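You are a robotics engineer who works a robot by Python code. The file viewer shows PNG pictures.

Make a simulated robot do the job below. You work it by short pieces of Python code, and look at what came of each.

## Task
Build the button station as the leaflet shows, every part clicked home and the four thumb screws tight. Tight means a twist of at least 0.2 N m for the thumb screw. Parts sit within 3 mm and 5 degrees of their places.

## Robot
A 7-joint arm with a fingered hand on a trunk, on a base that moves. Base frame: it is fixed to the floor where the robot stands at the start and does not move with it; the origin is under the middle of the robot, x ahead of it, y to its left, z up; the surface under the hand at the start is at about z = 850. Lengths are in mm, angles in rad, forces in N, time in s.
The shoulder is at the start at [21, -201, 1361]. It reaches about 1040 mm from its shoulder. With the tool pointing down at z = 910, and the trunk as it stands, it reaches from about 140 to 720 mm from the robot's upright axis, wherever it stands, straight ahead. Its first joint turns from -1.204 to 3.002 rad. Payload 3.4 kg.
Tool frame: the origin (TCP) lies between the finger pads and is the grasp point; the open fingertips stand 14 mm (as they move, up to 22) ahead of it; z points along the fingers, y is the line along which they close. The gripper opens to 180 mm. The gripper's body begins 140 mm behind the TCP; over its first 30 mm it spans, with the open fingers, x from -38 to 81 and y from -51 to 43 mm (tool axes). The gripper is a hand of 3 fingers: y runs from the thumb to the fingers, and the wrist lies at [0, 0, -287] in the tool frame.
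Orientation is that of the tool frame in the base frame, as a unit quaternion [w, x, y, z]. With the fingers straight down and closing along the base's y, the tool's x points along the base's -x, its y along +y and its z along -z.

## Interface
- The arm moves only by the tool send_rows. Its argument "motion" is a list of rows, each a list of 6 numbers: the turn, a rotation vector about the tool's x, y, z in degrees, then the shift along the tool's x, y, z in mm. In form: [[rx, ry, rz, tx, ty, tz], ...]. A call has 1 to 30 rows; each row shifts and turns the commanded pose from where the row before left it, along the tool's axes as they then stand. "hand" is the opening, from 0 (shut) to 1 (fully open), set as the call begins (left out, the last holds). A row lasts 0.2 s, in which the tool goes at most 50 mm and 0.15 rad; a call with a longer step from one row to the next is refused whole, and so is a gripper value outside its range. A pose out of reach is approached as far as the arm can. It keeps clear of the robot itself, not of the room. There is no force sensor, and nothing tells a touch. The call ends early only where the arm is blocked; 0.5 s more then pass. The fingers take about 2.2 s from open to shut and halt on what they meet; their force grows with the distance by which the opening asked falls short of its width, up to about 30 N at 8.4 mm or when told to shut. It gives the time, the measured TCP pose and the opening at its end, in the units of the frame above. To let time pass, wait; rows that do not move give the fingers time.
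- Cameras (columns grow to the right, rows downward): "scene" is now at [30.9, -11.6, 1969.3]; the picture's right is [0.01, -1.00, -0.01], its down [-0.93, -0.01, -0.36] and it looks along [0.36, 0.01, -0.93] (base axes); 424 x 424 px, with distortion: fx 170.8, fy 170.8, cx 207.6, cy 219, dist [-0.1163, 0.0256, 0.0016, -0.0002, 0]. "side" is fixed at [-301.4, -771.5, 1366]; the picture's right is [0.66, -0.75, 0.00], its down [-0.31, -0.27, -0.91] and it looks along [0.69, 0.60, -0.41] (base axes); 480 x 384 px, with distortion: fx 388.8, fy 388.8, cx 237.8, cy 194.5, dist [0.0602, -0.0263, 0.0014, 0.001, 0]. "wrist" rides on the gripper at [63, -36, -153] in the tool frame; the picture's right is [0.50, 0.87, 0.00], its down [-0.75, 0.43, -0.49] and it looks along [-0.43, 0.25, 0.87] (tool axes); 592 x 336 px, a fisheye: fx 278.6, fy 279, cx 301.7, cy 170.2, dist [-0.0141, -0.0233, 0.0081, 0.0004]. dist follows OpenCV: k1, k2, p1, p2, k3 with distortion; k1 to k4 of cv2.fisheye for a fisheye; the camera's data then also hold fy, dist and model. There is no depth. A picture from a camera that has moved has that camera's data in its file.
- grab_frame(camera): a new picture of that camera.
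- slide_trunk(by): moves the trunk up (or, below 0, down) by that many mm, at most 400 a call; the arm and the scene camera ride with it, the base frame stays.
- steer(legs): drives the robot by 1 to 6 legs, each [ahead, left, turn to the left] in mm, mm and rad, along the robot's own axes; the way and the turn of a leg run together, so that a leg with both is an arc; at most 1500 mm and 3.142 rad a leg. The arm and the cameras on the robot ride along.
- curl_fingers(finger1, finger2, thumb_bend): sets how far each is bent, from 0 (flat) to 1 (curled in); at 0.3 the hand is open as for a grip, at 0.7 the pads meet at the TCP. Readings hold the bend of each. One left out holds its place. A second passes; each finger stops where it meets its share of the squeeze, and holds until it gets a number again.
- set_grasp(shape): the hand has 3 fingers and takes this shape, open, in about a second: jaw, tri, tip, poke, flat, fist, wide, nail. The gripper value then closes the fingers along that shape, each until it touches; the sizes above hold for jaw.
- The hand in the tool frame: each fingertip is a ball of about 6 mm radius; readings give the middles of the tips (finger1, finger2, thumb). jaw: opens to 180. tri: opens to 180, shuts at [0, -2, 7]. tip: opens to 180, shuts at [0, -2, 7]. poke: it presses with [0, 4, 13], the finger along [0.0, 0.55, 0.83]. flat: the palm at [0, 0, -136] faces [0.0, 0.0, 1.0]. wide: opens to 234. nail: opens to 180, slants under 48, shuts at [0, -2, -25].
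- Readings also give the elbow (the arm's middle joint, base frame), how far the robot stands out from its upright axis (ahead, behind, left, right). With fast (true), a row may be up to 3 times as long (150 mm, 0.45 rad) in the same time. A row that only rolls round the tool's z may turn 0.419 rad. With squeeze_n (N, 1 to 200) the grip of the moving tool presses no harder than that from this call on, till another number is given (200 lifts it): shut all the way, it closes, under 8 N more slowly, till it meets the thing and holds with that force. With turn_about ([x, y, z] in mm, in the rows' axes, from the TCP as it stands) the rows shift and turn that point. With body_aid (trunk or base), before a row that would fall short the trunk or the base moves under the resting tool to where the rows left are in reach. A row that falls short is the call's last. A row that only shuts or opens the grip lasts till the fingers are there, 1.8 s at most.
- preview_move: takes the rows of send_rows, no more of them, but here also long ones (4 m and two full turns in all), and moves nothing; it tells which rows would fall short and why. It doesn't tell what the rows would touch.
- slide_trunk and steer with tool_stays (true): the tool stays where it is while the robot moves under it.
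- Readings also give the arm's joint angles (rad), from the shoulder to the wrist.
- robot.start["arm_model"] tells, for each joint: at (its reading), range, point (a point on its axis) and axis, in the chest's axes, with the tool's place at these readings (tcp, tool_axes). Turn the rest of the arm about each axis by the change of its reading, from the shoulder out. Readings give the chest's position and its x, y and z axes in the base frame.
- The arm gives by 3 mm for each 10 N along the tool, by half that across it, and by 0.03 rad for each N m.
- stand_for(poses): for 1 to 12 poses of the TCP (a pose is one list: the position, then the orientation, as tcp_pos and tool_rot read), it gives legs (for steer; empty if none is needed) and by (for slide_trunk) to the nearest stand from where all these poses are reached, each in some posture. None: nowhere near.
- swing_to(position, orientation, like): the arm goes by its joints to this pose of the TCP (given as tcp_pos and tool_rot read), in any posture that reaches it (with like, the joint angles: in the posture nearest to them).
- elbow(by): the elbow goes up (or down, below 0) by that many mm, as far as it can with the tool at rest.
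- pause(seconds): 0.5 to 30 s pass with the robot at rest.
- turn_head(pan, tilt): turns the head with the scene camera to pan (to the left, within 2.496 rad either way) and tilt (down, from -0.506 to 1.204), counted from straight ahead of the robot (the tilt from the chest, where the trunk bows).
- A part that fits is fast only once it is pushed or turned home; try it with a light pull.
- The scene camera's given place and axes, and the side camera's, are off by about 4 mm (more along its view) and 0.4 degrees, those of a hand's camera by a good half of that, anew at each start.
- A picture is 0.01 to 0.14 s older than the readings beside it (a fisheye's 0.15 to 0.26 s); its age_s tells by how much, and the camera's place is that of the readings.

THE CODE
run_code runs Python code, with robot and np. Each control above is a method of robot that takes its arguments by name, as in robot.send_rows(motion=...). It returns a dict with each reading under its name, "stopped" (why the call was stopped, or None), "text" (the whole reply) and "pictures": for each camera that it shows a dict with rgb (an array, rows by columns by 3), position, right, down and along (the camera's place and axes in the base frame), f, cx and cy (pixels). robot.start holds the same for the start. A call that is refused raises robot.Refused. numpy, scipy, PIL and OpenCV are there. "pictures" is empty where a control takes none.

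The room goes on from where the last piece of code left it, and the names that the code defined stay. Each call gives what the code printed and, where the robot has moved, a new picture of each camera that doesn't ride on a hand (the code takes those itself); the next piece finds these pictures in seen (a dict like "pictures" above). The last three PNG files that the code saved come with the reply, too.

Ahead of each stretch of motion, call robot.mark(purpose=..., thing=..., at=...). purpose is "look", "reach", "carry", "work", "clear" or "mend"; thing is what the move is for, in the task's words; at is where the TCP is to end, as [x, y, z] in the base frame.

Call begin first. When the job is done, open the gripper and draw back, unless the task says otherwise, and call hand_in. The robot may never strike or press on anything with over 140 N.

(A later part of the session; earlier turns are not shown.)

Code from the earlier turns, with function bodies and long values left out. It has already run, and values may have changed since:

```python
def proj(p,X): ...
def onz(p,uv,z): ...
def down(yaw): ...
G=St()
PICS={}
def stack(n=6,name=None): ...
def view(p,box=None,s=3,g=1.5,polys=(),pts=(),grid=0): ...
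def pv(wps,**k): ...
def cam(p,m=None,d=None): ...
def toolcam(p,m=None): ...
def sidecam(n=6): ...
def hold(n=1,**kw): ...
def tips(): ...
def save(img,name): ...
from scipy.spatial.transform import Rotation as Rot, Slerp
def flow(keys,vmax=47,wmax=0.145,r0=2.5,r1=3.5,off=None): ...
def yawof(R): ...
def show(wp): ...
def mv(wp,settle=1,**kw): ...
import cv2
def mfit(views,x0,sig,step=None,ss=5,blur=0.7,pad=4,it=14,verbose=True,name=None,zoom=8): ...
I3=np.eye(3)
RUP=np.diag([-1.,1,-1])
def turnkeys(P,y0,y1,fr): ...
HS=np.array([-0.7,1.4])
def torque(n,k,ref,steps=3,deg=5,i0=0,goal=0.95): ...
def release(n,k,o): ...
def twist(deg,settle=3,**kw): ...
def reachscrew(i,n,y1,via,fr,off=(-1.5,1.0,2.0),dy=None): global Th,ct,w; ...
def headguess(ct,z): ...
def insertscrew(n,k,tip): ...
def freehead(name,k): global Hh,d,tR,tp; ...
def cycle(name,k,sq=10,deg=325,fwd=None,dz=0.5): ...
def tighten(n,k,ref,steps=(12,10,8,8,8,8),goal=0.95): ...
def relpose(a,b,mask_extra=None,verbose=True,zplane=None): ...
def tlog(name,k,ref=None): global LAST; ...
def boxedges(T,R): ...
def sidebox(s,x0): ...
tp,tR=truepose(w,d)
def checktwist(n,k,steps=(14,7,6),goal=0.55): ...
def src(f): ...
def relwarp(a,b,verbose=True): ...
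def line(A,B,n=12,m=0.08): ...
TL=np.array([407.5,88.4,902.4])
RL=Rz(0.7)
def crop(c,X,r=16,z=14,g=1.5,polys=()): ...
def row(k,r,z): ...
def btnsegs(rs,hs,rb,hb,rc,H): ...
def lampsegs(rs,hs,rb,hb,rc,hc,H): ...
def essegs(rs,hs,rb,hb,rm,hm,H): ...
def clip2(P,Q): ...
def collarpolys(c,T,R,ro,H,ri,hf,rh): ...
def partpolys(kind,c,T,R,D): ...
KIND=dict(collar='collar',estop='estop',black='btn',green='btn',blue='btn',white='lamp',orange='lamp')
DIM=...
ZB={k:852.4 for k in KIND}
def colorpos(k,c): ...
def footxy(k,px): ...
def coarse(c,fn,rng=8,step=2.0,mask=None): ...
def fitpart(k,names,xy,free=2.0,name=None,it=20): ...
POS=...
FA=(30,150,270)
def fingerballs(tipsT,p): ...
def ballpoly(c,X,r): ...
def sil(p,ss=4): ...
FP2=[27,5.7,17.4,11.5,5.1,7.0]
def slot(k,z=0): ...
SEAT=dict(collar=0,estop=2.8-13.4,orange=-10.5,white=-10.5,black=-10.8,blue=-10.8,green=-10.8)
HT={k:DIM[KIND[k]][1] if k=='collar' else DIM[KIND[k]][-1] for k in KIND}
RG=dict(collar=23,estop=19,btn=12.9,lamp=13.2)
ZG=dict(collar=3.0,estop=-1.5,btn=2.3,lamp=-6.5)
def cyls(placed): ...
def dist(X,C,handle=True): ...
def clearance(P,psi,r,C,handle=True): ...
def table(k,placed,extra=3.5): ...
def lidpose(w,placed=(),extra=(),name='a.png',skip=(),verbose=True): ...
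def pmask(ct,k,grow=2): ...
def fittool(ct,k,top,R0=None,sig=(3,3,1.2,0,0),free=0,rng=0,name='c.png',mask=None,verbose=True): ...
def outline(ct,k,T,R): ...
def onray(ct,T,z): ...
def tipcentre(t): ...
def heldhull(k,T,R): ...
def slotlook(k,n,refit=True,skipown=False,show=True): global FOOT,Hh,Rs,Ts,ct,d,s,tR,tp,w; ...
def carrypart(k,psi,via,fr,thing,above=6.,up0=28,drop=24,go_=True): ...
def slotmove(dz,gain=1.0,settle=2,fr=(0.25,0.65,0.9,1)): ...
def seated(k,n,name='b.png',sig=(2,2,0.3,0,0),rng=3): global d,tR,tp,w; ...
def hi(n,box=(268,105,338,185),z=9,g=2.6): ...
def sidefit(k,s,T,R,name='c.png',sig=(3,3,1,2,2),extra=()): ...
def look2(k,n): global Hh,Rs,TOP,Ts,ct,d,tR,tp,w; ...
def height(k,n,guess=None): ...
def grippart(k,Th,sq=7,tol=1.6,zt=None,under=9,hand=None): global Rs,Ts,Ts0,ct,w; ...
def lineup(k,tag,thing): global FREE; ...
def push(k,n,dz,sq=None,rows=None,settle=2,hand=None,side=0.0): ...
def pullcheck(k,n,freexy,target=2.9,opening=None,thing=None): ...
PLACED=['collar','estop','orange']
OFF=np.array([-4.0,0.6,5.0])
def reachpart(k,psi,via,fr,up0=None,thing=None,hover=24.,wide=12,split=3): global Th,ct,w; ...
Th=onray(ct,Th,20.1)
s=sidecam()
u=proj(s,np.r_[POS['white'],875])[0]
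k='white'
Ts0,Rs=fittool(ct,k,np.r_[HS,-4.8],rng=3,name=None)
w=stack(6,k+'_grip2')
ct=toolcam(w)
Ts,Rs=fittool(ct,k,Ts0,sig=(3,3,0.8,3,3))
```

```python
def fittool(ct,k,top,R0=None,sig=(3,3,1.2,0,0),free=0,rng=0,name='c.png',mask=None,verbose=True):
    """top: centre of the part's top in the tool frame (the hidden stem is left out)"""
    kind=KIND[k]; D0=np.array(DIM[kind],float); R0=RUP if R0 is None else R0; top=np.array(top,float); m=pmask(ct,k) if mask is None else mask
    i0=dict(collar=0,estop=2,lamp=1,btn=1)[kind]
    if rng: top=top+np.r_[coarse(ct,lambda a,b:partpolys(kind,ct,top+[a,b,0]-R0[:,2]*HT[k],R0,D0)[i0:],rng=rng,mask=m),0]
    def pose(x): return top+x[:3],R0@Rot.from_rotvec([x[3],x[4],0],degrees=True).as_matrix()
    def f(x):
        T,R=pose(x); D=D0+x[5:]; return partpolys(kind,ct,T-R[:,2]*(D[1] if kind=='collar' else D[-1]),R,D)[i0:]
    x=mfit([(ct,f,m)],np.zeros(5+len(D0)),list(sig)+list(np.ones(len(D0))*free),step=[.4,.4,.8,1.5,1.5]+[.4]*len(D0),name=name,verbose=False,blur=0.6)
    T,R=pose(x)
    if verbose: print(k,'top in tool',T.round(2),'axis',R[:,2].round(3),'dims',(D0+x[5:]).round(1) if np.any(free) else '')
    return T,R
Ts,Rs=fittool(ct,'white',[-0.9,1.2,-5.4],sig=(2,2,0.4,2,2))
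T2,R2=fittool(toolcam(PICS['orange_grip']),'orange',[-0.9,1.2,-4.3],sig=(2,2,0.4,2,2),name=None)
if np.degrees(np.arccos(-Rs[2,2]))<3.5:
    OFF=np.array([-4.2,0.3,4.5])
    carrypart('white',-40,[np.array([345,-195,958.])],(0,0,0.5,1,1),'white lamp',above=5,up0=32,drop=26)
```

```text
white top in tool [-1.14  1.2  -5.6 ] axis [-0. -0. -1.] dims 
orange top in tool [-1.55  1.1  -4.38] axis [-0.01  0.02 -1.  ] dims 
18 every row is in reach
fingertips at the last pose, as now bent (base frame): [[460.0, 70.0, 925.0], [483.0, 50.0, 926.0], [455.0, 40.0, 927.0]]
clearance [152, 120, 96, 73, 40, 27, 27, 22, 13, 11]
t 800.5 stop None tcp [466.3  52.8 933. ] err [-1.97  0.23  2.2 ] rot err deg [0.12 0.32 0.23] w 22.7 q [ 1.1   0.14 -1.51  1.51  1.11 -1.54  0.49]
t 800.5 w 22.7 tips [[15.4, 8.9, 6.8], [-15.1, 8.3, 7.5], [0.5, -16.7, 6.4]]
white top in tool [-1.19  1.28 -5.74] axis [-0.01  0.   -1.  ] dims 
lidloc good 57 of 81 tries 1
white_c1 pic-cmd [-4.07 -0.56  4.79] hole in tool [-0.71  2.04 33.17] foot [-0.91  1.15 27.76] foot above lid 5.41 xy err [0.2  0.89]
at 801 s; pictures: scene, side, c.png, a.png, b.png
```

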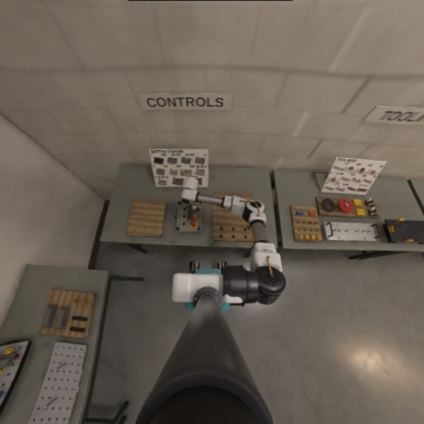

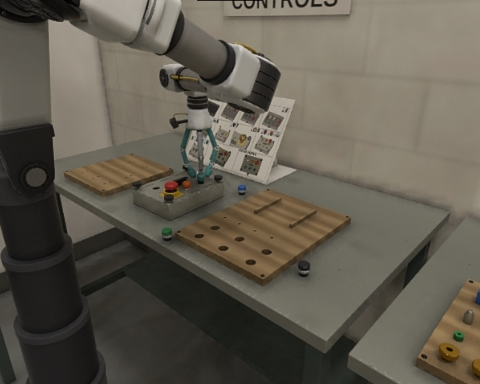

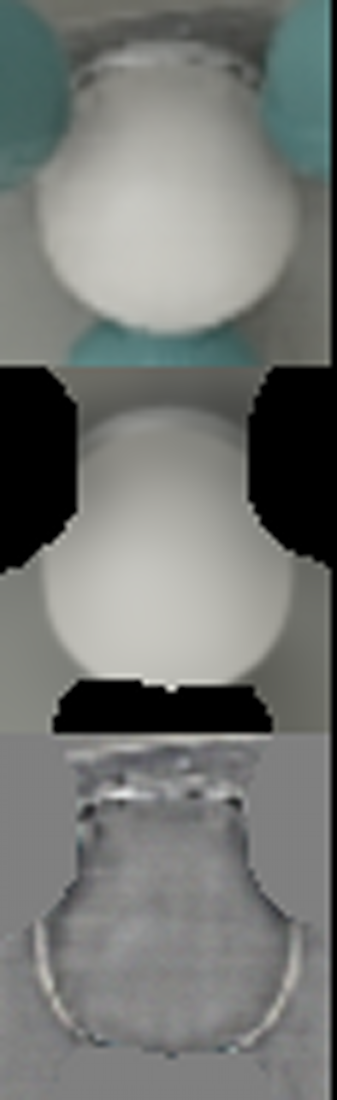

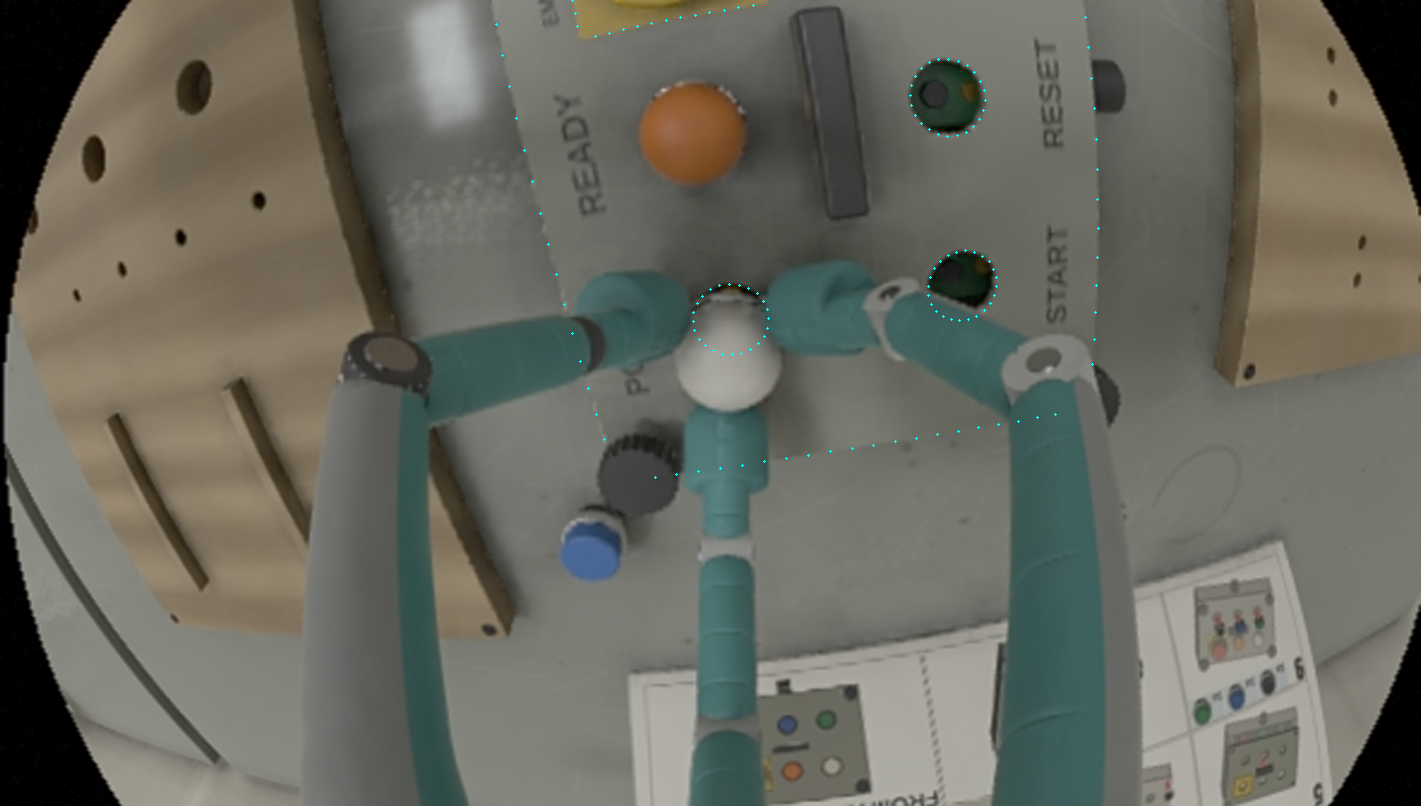

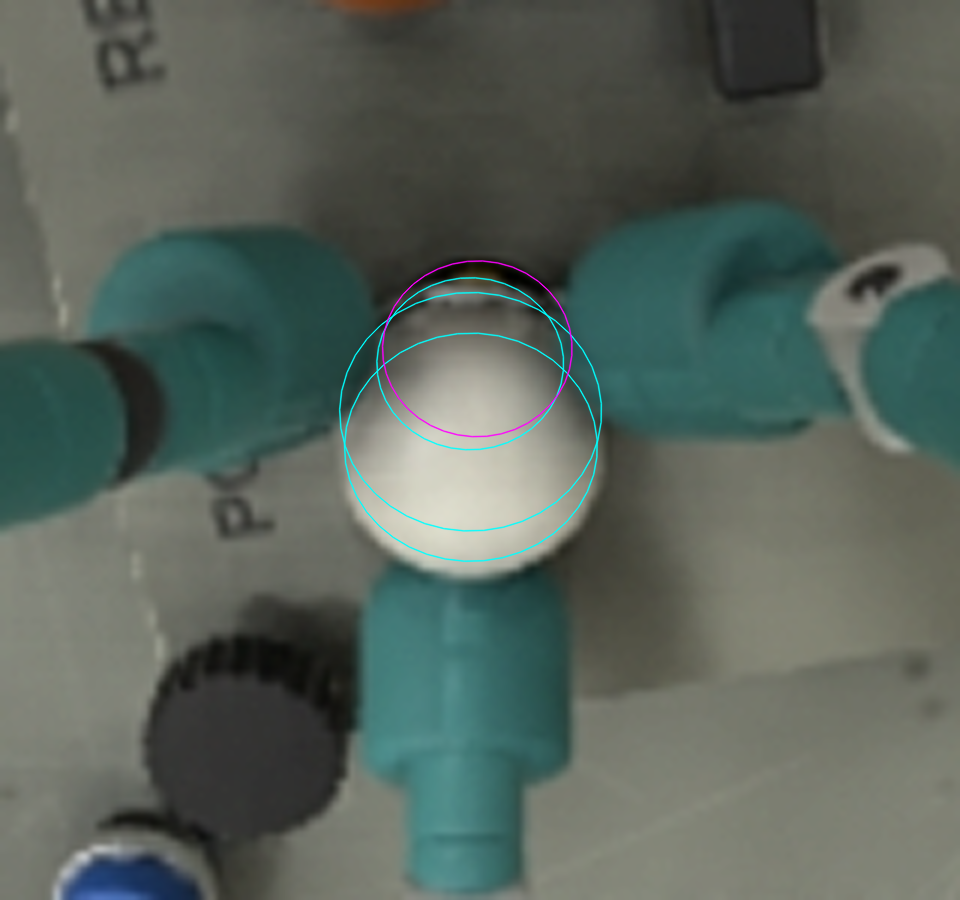

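```python
lineup('white','_c','white lamp')
```

```text
t 801.6 stop None tcp [465.8  54.9 930.4] err [-2.85  1.6   2.81] rot err deg [0.01 0.36 0.12] w 22.7 q [ 1.09  0.14 -1.51  1.5   1.1  -1.53  0.49]
white top in tool [-1.46  1.56 -5.78] axis [-0.01  0.03 -1.  ] dims 
lidloc good 53 of 79 tries 7
white_c2 pic-cmd [-4.42  0.02  3.84] hole in tool [-1.47  1.01 29.01] foot [-1.3   0.42 27.7 ] foot above lid 1.31 xy err [-0.17  0.59]
t 802.9 stop None tcp [467.7  53.9 923. ] err [-1.2   0.43  2.22] rot err deg [-0.03  0.25  0.12] w 21.8 q [ 1.09  0.13 -1.52  1.49  1.09 -1.52  0.49]
t 802.9 w 21.8 tips [[14.4, 8.1, 7.1], [-14.3, 7.4, 7.1], [0.1, -16.0, 6.9]]
white_c3 give 2.01 lid in tool [-1.59  0.95 24.21] top in tool [-1.36  1.09 -6.84] top above lid: by size 31.05 by ray 30.8 home would be 23.0 tilt 2.0
white_c3 top above lid 30.58 sideways -0.05 lid in tool z 24.23
at 803 s; pictures: scene, side, b.png
```

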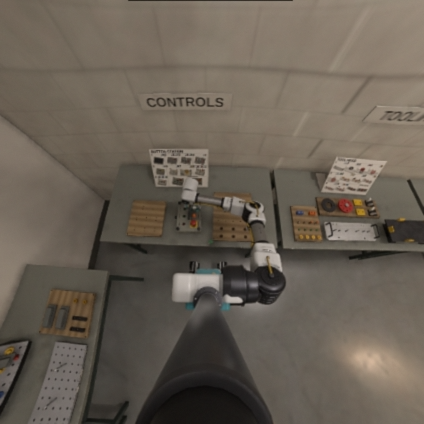

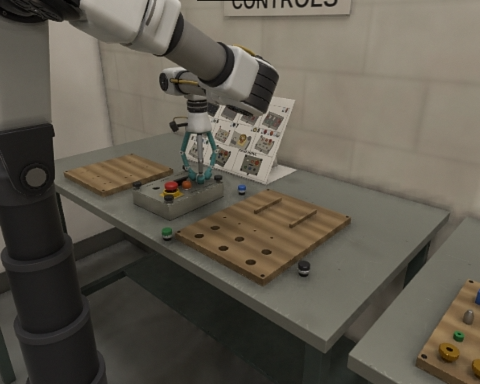

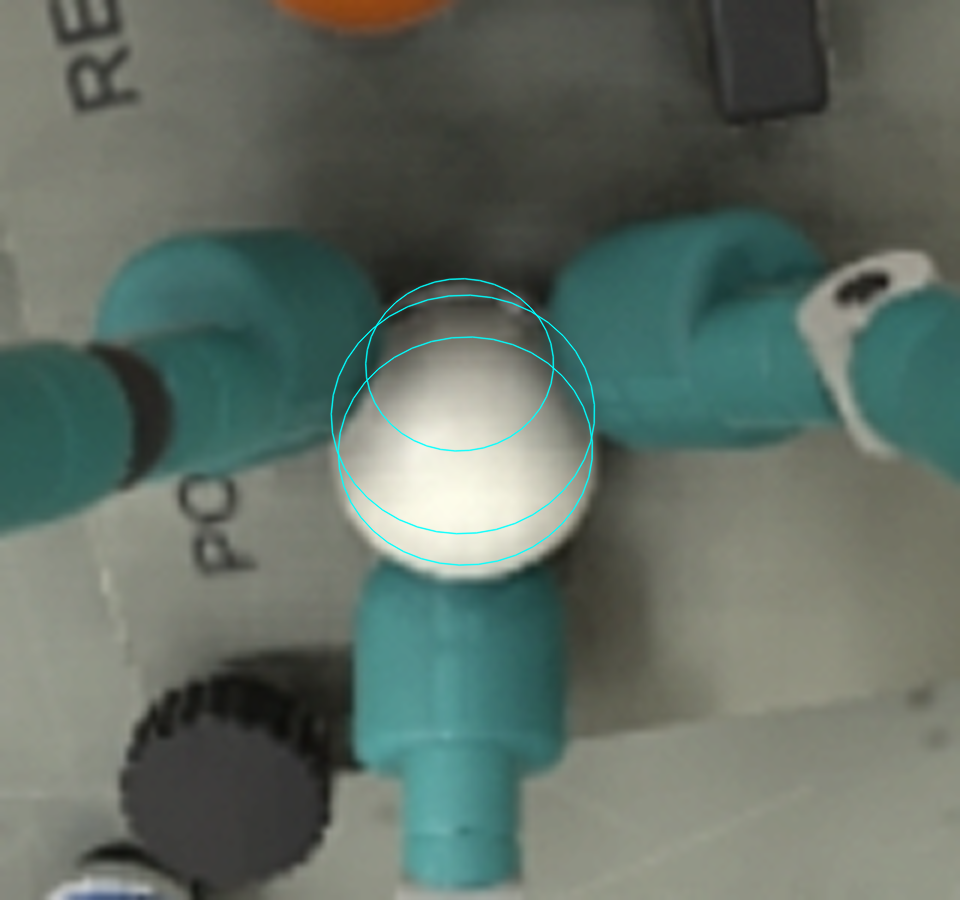

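```python
FREE=4.5; Rs=RUP.copy(); push('white','white_c4',12.5,sq=14,side=0.6)
```

```text
t 804.7 stop None tcp [467.6  52.9 916.2] err [-1.35 -0.42  7.92] rot err deg [0.15 0.07 0.12] w 22.6 q [ 1.08  0.13 -1.52  1.47  1.08 -1.51  0.48]
t 804.7 w 22.6 tips [[12.9, 8.0, 6.0], [-13.7, 6.2, 5.7], [-0.2, -15.3, 5.9]]
white_c4 give 5.26 lid in tool [-1.39  0.46 15.64] top in tool [-1.26  0.54 -8.55] top above lid: by size 24.19 by ray 24.04 home would be 23.0 tilt 0.2
white_c4 top above lid 24.09 sideways -0.27 lid in tool z 15.56
at 805 s; pictures: scene, side, b.png
```

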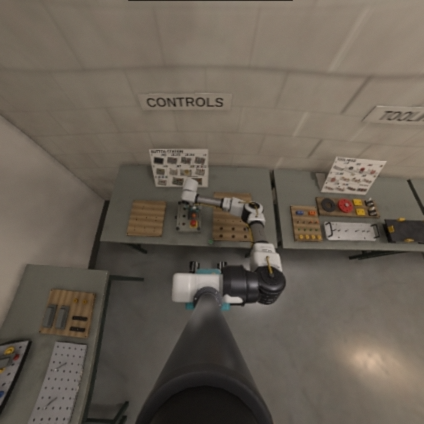

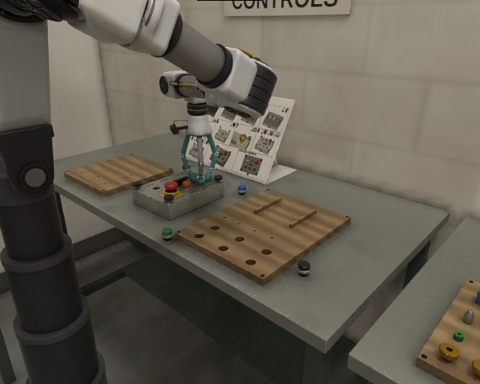

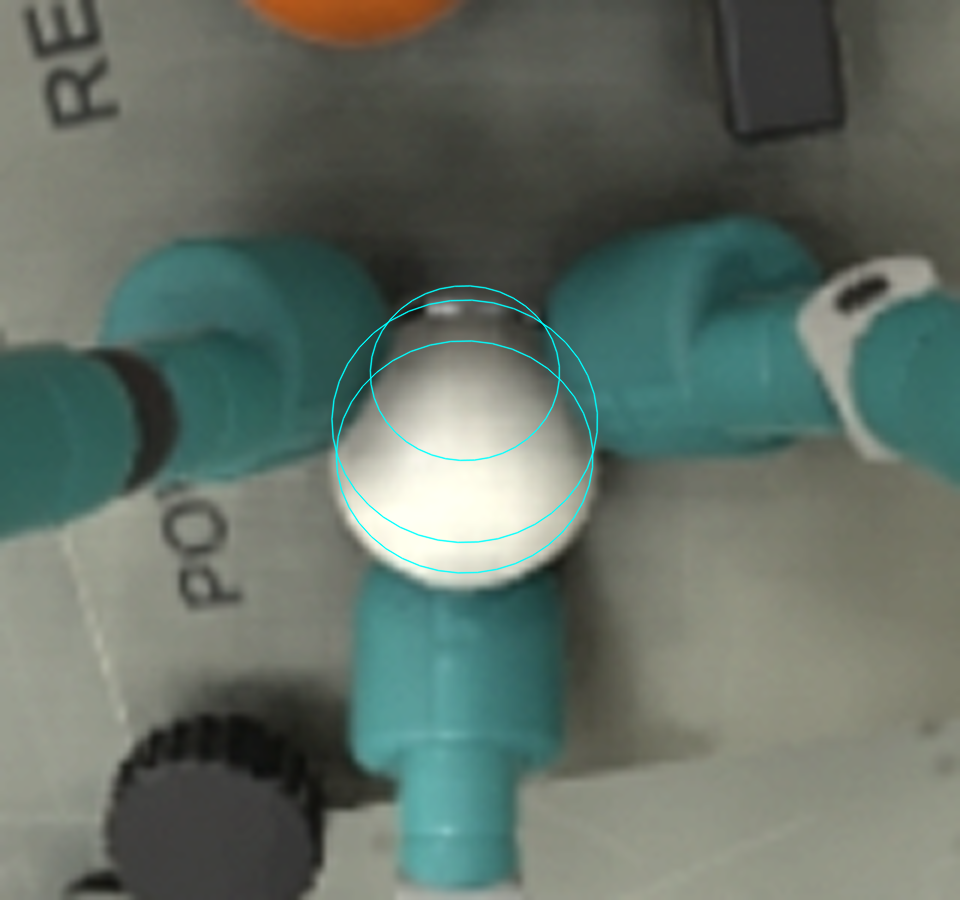

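```python
def pullonly(k,n,freexy,target=2.2,elastic=1.4):
    off=tp-G.p; lat=np.r_[(off[:2]-freexy)*0.6,0]; print('offset now',off.round(2),'side shift',lat.round(2))
    G_=G.p+lat; dz=off[2]-target+elastic
    mv([(G_+[0,0,dz*f],G.R.copy()) for f in (0.4,0.72,0.92,1)],settle=3); tips(); look2(k,n+'_pull'); h=height(k,n+'_pull',SEAT[k]+HT[k]+1); print('offset',(tp-G.p).round(2)); return h
pullonly('white','white',np.array([-4.2,-0.2]))
```

```text
offset now [-4.54  0.4   9.76] side shift [-0.2   0.36  0.  ]
t 806.2 stop None tcp [466.9  53.6 916.4] err [-1.85 -0.08 -0.84] rot err deg [-0.03  0.25  0.12] w 22.7 q [ 1.08  0.13 -1.52  1.48  1.09 -1.51  0.48]
t 806.2 w 22.7 tips [[12.9, 8.0, 6.0], [-14.4, 7.7, 6.9], [-0.2, -15.3, 5.9]]
white_pull give -3.4 lid in tool [-1.31  0.56 15.93] top in tool [-0.92  0.61 -7.47] top above lid: by size 23.4 by ray 22.79 home would be 23.0 tilt 0.5
white_pull top above lid 23.13 sideways -0.19 lid in tool z 15.87
offset [-4.3  -0.21  1.1 ]
at 806 s; pictures: scene, side, b.png
```

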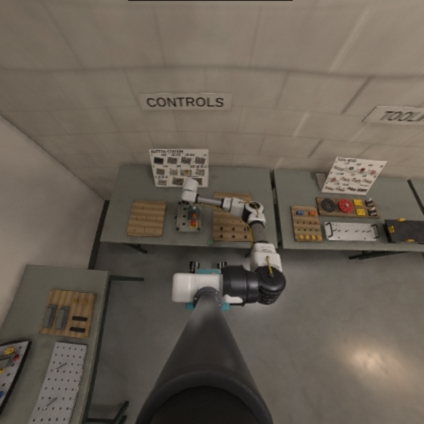

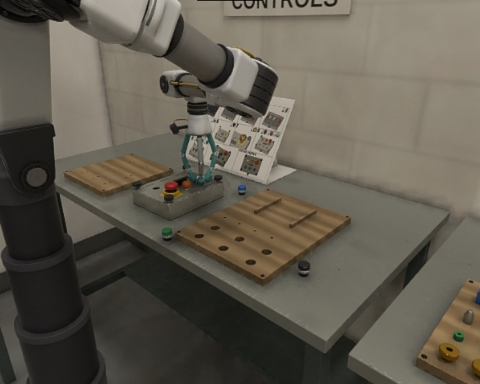

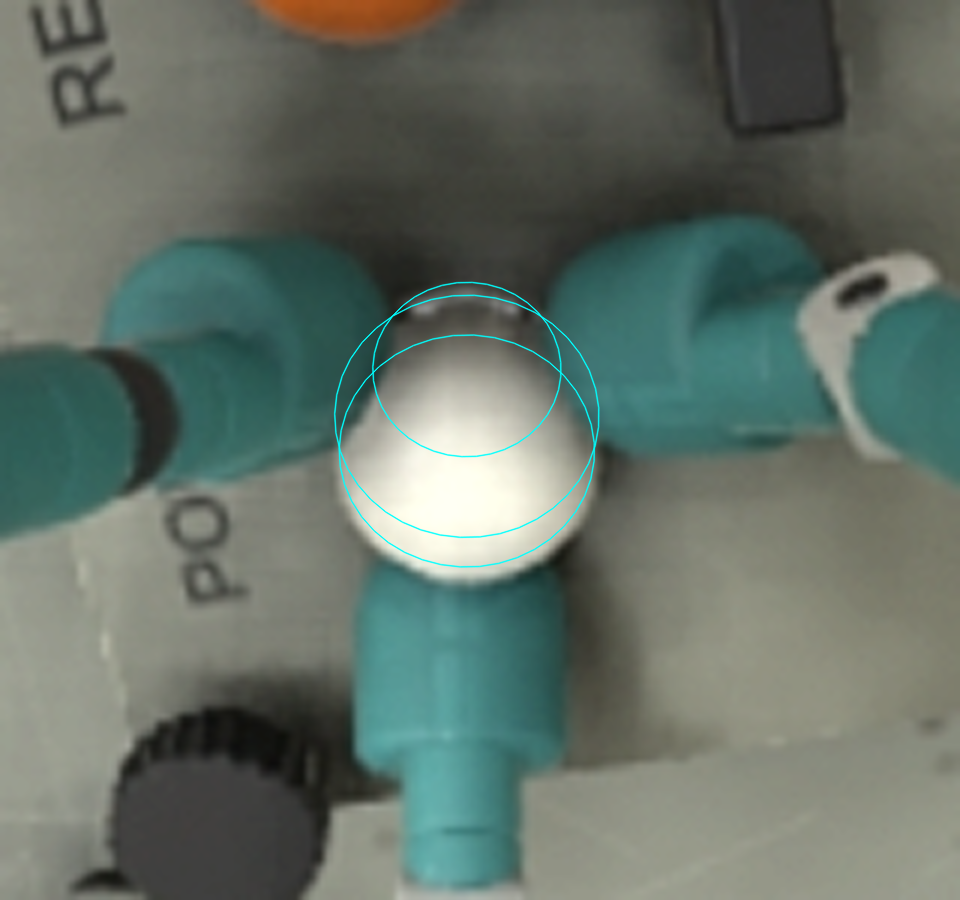

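```python
robot.mark(purpose='clear',thing='white lamp',at=[round(float(a)) for a in slot('white',55)])
mv([(G.p-[0,0,1.0],G.R.copy())],settle=1,hand=36/180); tips(); w=stack(4,'white_rel'); height('white','white_rel',23); PLACED=['collar','estop','orange','white']
# outline of the right board from its corners in earlier pictures
cw=cam(PICS['white_hover'],None,np.r_[PICS['white_hover']['cmd'][0]+[-4,0.6,4.8]-PICS['white_hover']['tcp'],0,0,0])
pts=[onz(cw,np.array(p)/2.4,871.8) for p in ((922,372),(905,780),(1410,312))]; print(np.round(pts,1))
cq=cam(PICS['white_c1'],None,np.r_[PICS['white_c1']['cmd'][0]+[-4.07,-0.56,4.79]-PICS['white_c1']['tcp'],0,0,0])
print(np.round([onz(cq,np.array(p)/2.4,871.8) for p in ((507,636),(295,5),(170,622))],1))
s=sidecam(); BQ=np.array([onz(s,np.array(p)/3-0.33,871.8) for p in ((527,697),(790,838),(1053,650),(805,567))]); print(BQ.round(1))
save(view(s,(150,170,370,300),s=6,polys=[np.vstack([BQ,BQ[:1]])]),'a.png')
```

```text
t 807.2 stop None tcp [465.6  53.9 919.8] err [-3.15  0.22  3.56] rot err deg [0.08 0.22 0.12] w 35.2 q [ 1.08  0.13 -1.52  1.49  1.09 -1.52  0.48]
t 807.2 w 35.2 tips [[20.2, 11.0, 6.7], [-20.0, 10.0, 7.0], [0.4, -22.9, 7.1]]
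white_rel top above lid 23.32 sideways -0.3 lid in tool z 18.1
[[ 240.7 -368.4  871.8]
 [ 505.4 -371.6  871.8]
 [ 246.9  -87.3  871.8]]
[[ 624.5  -88.1  871.8]
 [ 323.1  -80.1  871.8]
 [ 618.3 -381.2  871.8]]
[[ 247.1  -83.9  871.8]
 [ 239.1 -371.5  871.8]
 [ 621.3 -376.6  871.8]
 [ 625.   -91.4  871.8]]
at 807 s; pictures: scene, side, a.png
```

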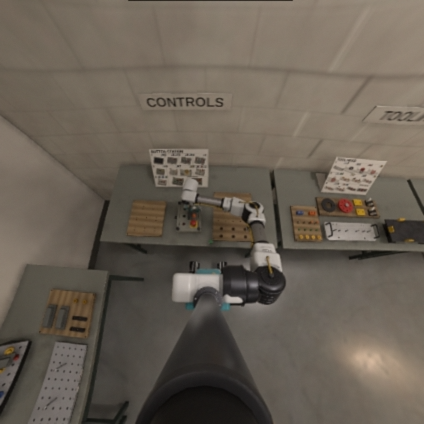

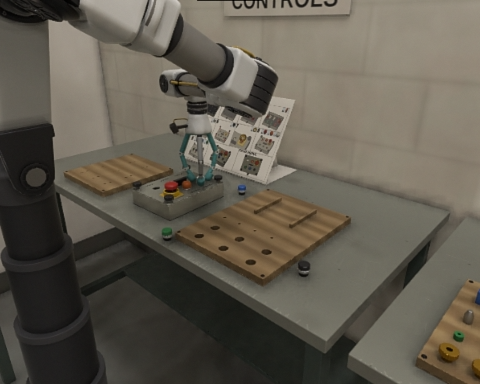

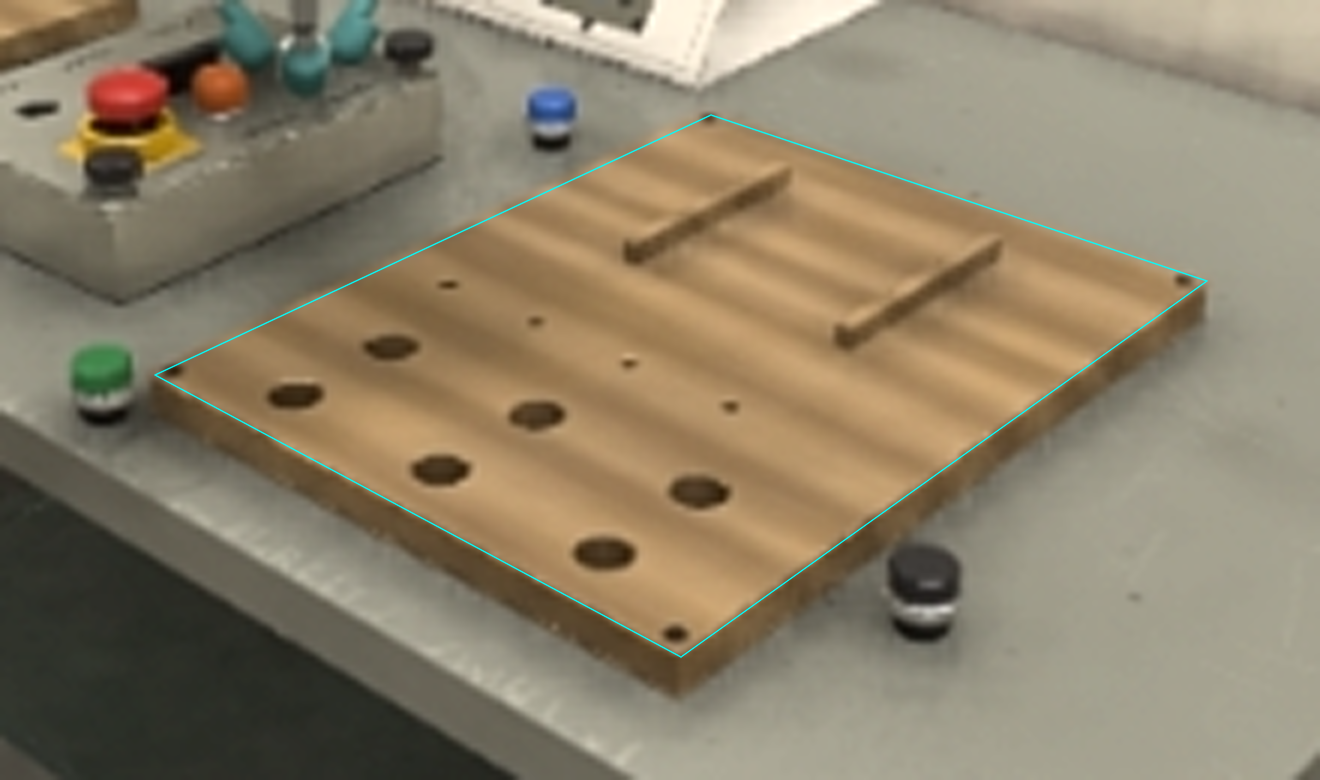

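```python
BQ=np.array([[245.5,-80.5],[239.1,-371.5],[621.3,-378.],[625.,-87.5]],np.float32)
LQ=np.array([(TL+RL@np.array([a*110,b*85,0]))[:2] for a,b in((1,1),(-1,1),(-1,-1),(1,-1))],np.float32)
def dsolid(X):
    d=[np.hypot(max(-cv2.pointPolygonTest(Q,(float(X[0]),float(X[1])),True),0),max(X[2]-z,0)) for Q,z in((BQ,871.8),(LQ,902.4))]
    return min(min(d),dist(X,cyls(PLACED)))
def pickclear(k,psi,r=19):
    P=np.r_[POS[k],ZB[k]+HT[k]+ZG['btn']]; R=down(psi); T=[(r+6)*np.array([np.cos(np.radians(a)),np.sin(np.radians(a)),0])+[0,0,7] for a in FA]
    return min(dsolid(P+R@X)-rr for F in fingerballs(T,FP2) for X,rr in F)
for k in ('black','blue','green'): print(k,{a:round(pickclear(k,a)) for a in range(-130,0,10)})
table('black',PLACED); table('blue',PLACED+['black']); table('green',PLACED+['black','blue'])
```

```text
black {-130: 6, -120: 9, -110: 5, -100: 2, -90: -1, -80: -3, -70: -4, -60: -4, -50: -4, -40: -3, -30: -1, -20: 2, -10: 6}
blue {-130: 3, -120: 2, -110: 6, -100: 14, -90: 22, -80: 25, -70: 30, -60: 33, -50: 29, -40: 25, -30: 18, -20: 9, -10: 3}
green {-130: 8, -120: 3, -110: -2, -100: -5, -90: -6, -80: -6, -70: -6, -60: -6, -50: -5, -40: -1, -30: 4, -20: 9, -10: 8}
black after ['collar', 'estop', 'orange', 'white'] bulb above lid 4.4
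    {-120: -1, -110: 3, -100: 8, -90: 3, -80: -1, -70: -1, -60: 2, -50: 7, -40: 5, -30: 1, -20: -2, -10: -3}
blue after ['collar', 'estop', 'orange', 'white', 'black'] bulb above lid 4.4
    {-120: -12, -110: -12, -100: -11, -90: -9, -80: -6, -70: -2, -60: 2, -50: -2, -40: -6, -30: -9, -20: -10, -10: -12}
green after ['collar', 'estop', 'orange', 'white', 'black', 'blue'] bulb above lid 4.4
    {-120: -1, -110: -3, -100: -2, -90: 0, -80: 1, -70: 4, -60: 3, -50: -1, -40: -1, -30: 2, -20: 8, -10: 3}
at 807 s; pictures: none, as the robot has not moved
```

```python
OFF=np.array([-4.0,0.6,5.0])
reachpart('black',-118,[np.array([405,-170,955.])],(0,0,0.5,1,1),up0=36,thing='black button',wide=None)
```

```text
16 every row is in reach
fingertips at the last pose, as now bent (base frame): [[352.0, -396.0, 897.0], [333.0, -431.0, 897.0], [312.0, -398.0, 897.0]]
clearance [4, 16, 20, 32, 62, 96, 130, 168, 201]
t 811.2 stop None tcp [ 330.5 -408.8  903.4] err [-4.09  0.12  2.4 ] rot err deg [0.08 0.31 0.01] w 36.7 q [ 0.67  1.27 -1.25  2.14  1.05 -1.27  1.41]
t 811.2 w 36.7 tips [[21.2, 12.2, 7.3], [-20.9, 12.3, 6.8], [-1.3, -23.3, 6.9]]
black top in tool [ 7.61  1.86 26.37] axis [ 0.  0. -1.] dims
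at 811 s; pictures: scene, side, a.png, c.png, b.png
```

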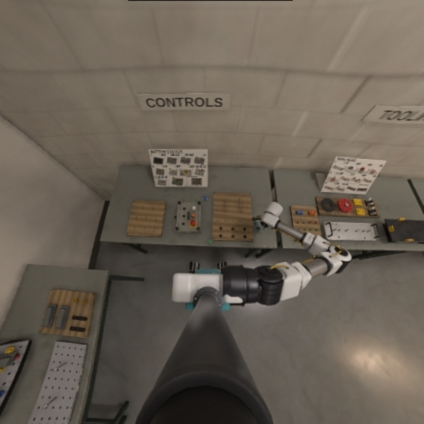

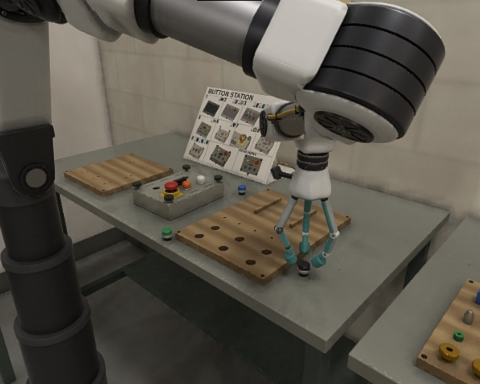

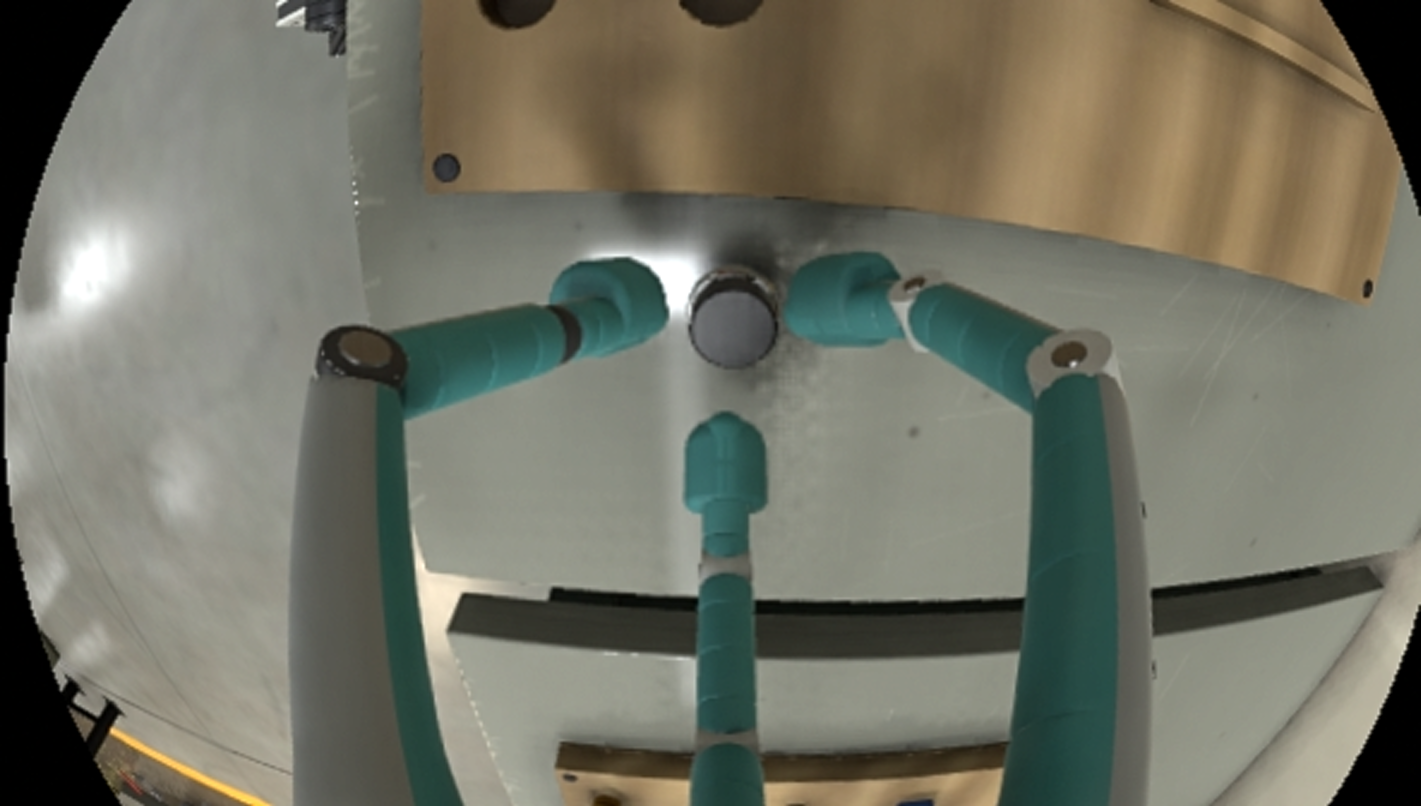

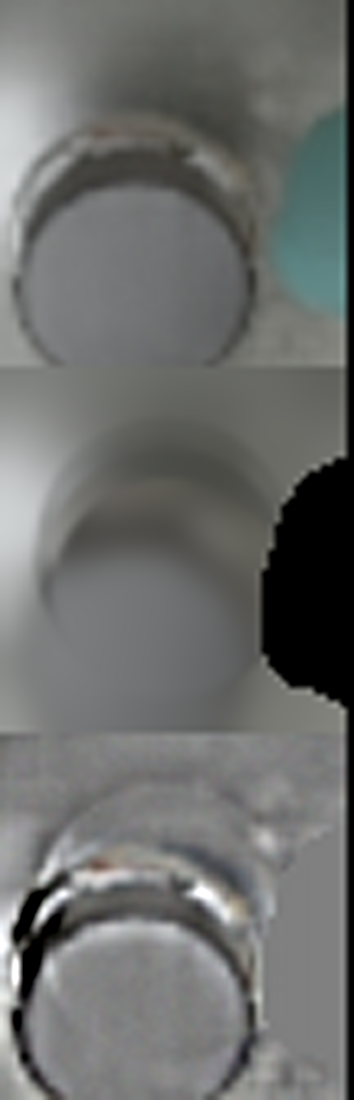

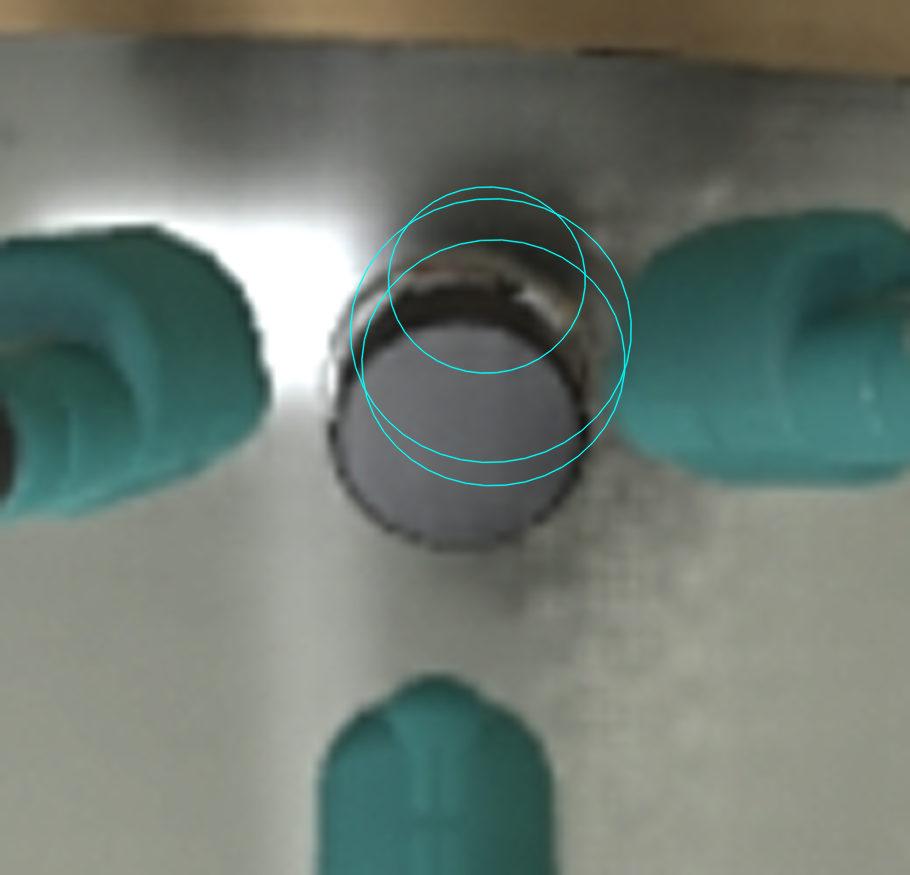

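```python
g=onz(ct,np.array([305.2,136.9]),26.5); print(g)
Th,R=fittool(ct,'black',g,sig=(2,2,1.0,0,0))
T2,R2=fittool(ct,'black',np.r_[Th[:2],Th[2]],sig=(2,2,0.01,0,0),free=[0,0,0.5,1,0.5,0.01],name=None)
save(view(ct,(265,95,345,175),s=11,g=1.6,polys=outline(ct,'black',Th,R)),'b.png')
```

```text
[-0.62  2.84 26.5 ]
black top in tool [-0.82  2.82 25.61] axis [ 0.  0. -1.] dims 
black top in tool [-0.85  2.83 25.61] axis [ 0.  0. -1.] dims [10.9 10.8 14.9 16.2 12.8 26.8]
at 811 s; pictures: c.png, b.png
```

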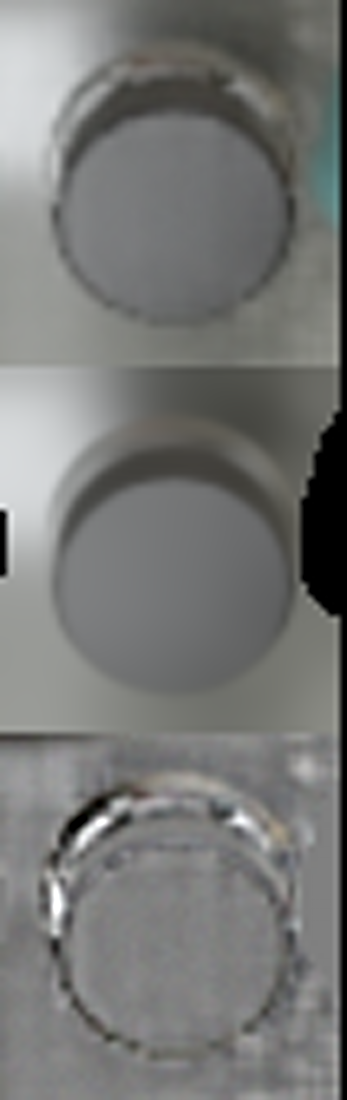

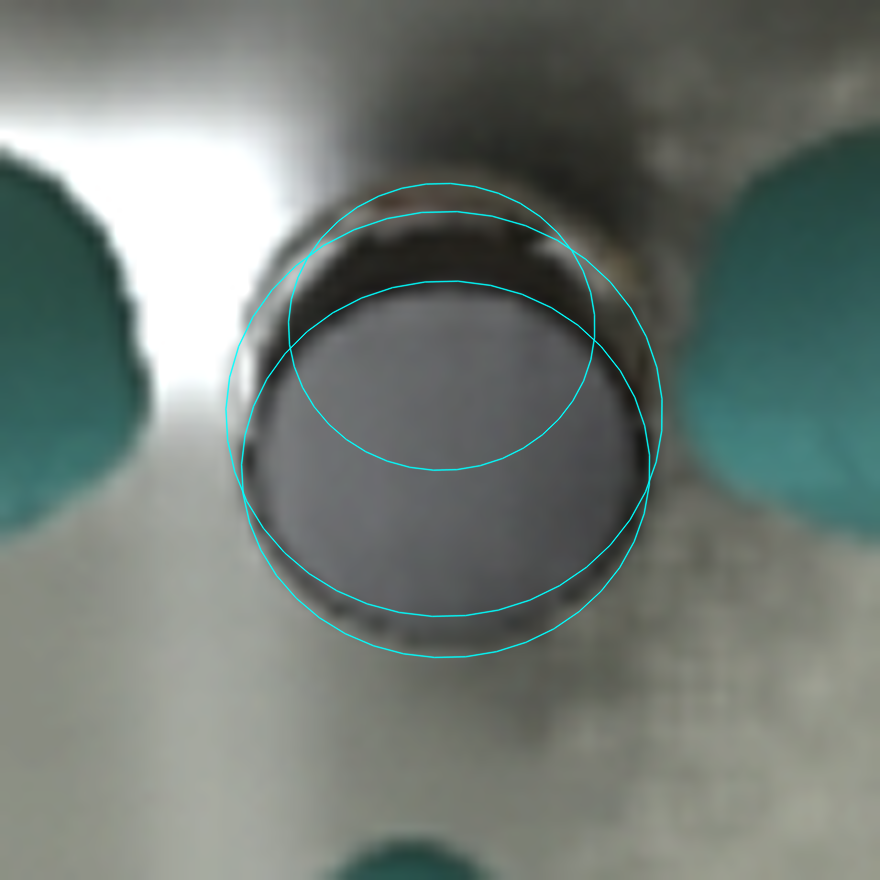

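```python
def grippart(k,Th,sq=7,tol=1.6,zt=None,under=9,hand=None,rng=0):
    global w,ct,Ts,Ts0,Rs
    zt=ZG[KIND[k]] if zt is None else zt
    dl=G.R@np.array([Th[0]-HS[0],Th[1]-HS[1],Th[2]-zt]); p1=G.p+dl
    wp=flow([(G.p.copy(),G.R.copy()),(np.r_[p1[:2],G.p[2]+0.35*dl[2]],G.R.copy()),(p1,G.R.copy())],vmax=10,r0=1.5,r1=2.5); mv(wp,settle=2,**({} if hand is None else dict(hand=hand/180)))
    w=stack(6,k+'_pre'); ct=toolcam(w); Ts0,Rs=fittool(ct,k,np.r_[HS,zt],rng=rng,name=None)
    ok=np.linalg.norm(Ts0[:2]-HS)<tol and -1.8<Ts0[2]-zt<1.0; Ts=Ts0
    if ok:
        hold(1,hand=(2*RG[KIND[k]]-under)/180,squeeze_n=sq); tips()
        w=stack(6,k+'_grip'); ct=toolcam(w); Ts,Rs=fittool(ct,k,Ts0,sig=(3,3,0.8,3,3)); relpose(k+'_pre',k+'_grip')
    save(view(ct,(240,90,370,215),s=7,g=1.6,polys=outline(ct,k,Ts,Rs)),'a.png'); return ok
ZG['btn']=2.2
ok=grippart('black',Th)
s=sidecam(); u=proj(s,np.r_[POS['black'],870])[0]; save(view(s,(u[0]-30,u[1]-25,u[0]+30,u[1]+20),s=14),'b.png')
```

```text
t 812.8 stop None tcp [ 332.7 -408.9  880.9] err [-3.09  0.79  3.31] rot err deg [0.08 0.31 0.01] w 36.7 q [ 0.67  1.24 -1.29  2.09  1.02 -1.23  1.4 ]
black top in tool [-0.58  1.51  2.31] axis [ 0.  0. -1.] dims 
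t 814.3 w 22.4 tips [[15.7, 8.9, 6.9], [-15.4, 8.6, 6.8], [0.4, -15.5, 7.0]]
black top in tool [-0.64  1.82  1.8 ] axis [-0.04  0.03 -1.  ] dims 
black_pre -> black_grip fixed 28 [ 0.2  -0.03 -0.04  0.12 -0.02 -0.01] sd yaw 0.015
at 814 s; pictures: scene, side, c.png, a.png, b.png
```

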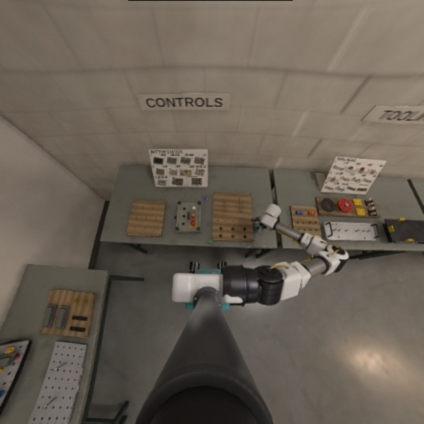

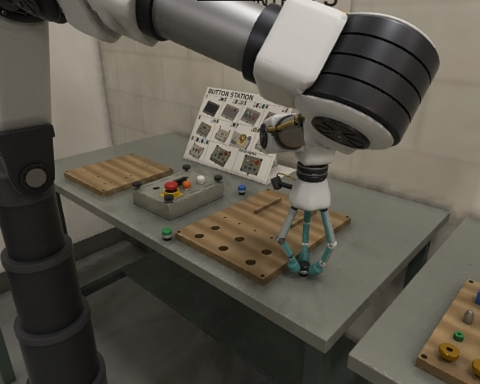

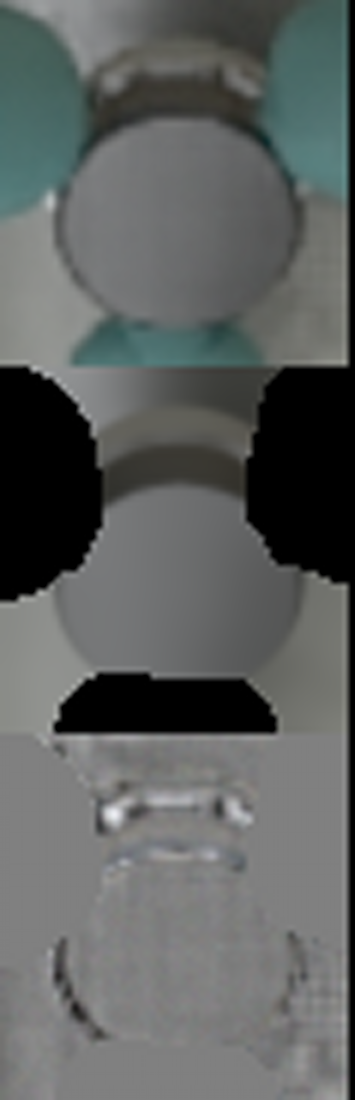

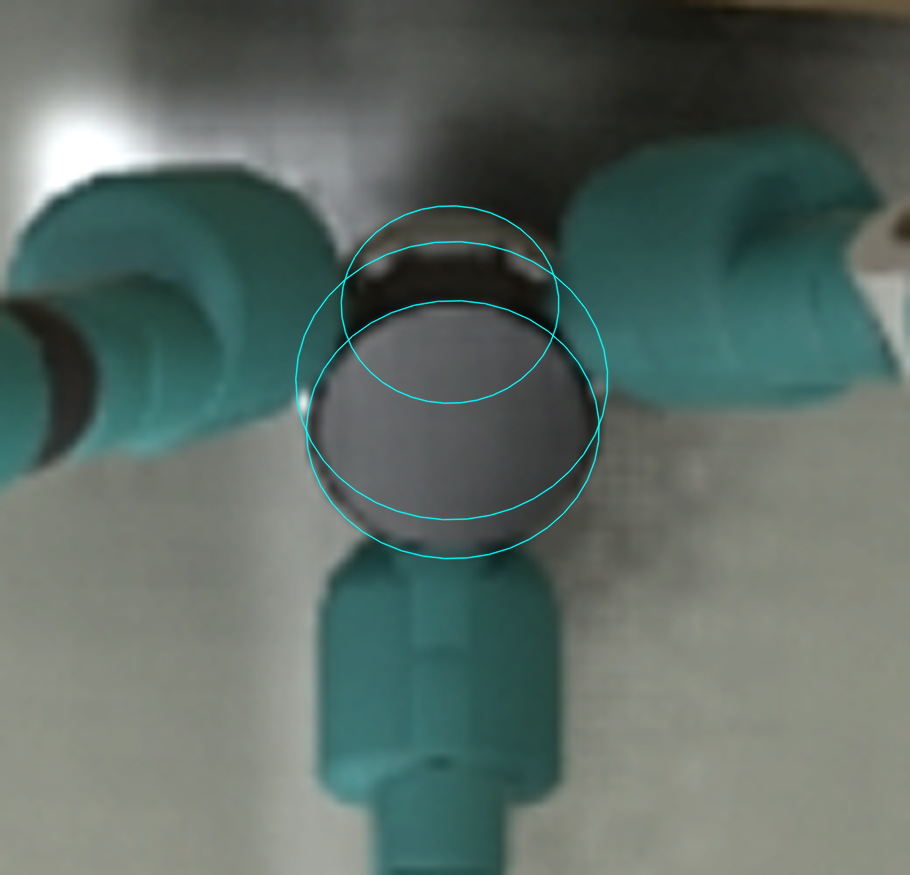

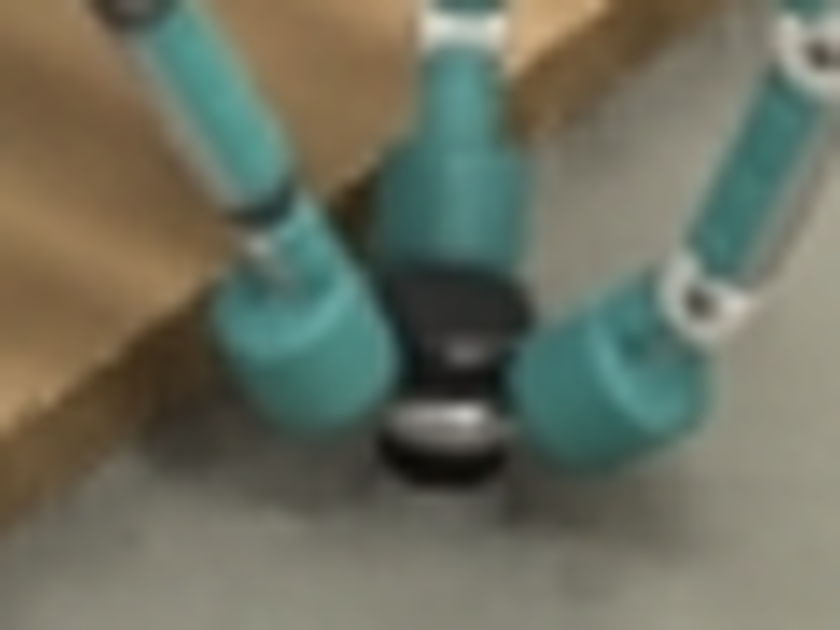

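```python
cp=toolcam(PICS['black_pre']); print('pre, with tilt:'); fittool(cp,'black',Ts0,sig=(2,2,0.3,3,3),name=None)
print('hover, with tilt:'); fittool(toolcam(PICS['black_hover']),'black',Th,sig=(2,2,0.3,3,3),name=None)
print('pre, sizes:'); fittool(cp,'black',Ts0,sig=(2,2,0.3,0,0),free=[0,1.5,0.2,1.5,0.3,0.01],name='c.png')
s0=PICS['side_parts']
def sidedims(k,H0):
    D0=np.array(DIM['btn']); f=lambda x:partpolys('btn',s0,np.r_[x[:2],852.4],I3,x[2:])
    return mfit([(s0,f,None)],np.r_[POS[k],D0],[3,3,0.1,1.5,0.1,1.5,0.1,1.5],name=None,it=20)
for k in ('black','green','blue'): sidedims(k,27)
```

```text
pre, with tilt:
black top in tool [-0.55  1.52  2.33] axis [-0.05  0.02 -1.  ] dims 
hover, with tilt:
black top in tool [-0.78  2.84 25.57] axis [-0.04  0.02 -1.  ] dims 
pre, sizes:
black top in tool [-0.46  1.38  2.28] axis [ 0.  0. -1.] dims [10.9  9.5 14.3 16.2 12.7 26.8]
mfit [ 333.57 -409.37   10.9    10.83   14.39   17.51   12.89   27.  ] sd [0.5  0.34 0.09 0.5  0.1  0.53 0.1  0.7 ] it 19
mfit [232.5  -66.83  10.91  10.74  14.41  17.63  12.9   26.43] sd [0.53 0.63 0.1  0.55 0.1  0.77 0.1  0.79] it 19
mfit [572.61 -24.42  10.92  11.16  14.4   17.87  12.9   27.09] sd [0.95 0.85 0.09 0.92 0.1  0.91 0.1  0.98] it 19
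at 814 s; pictures: c.png
```

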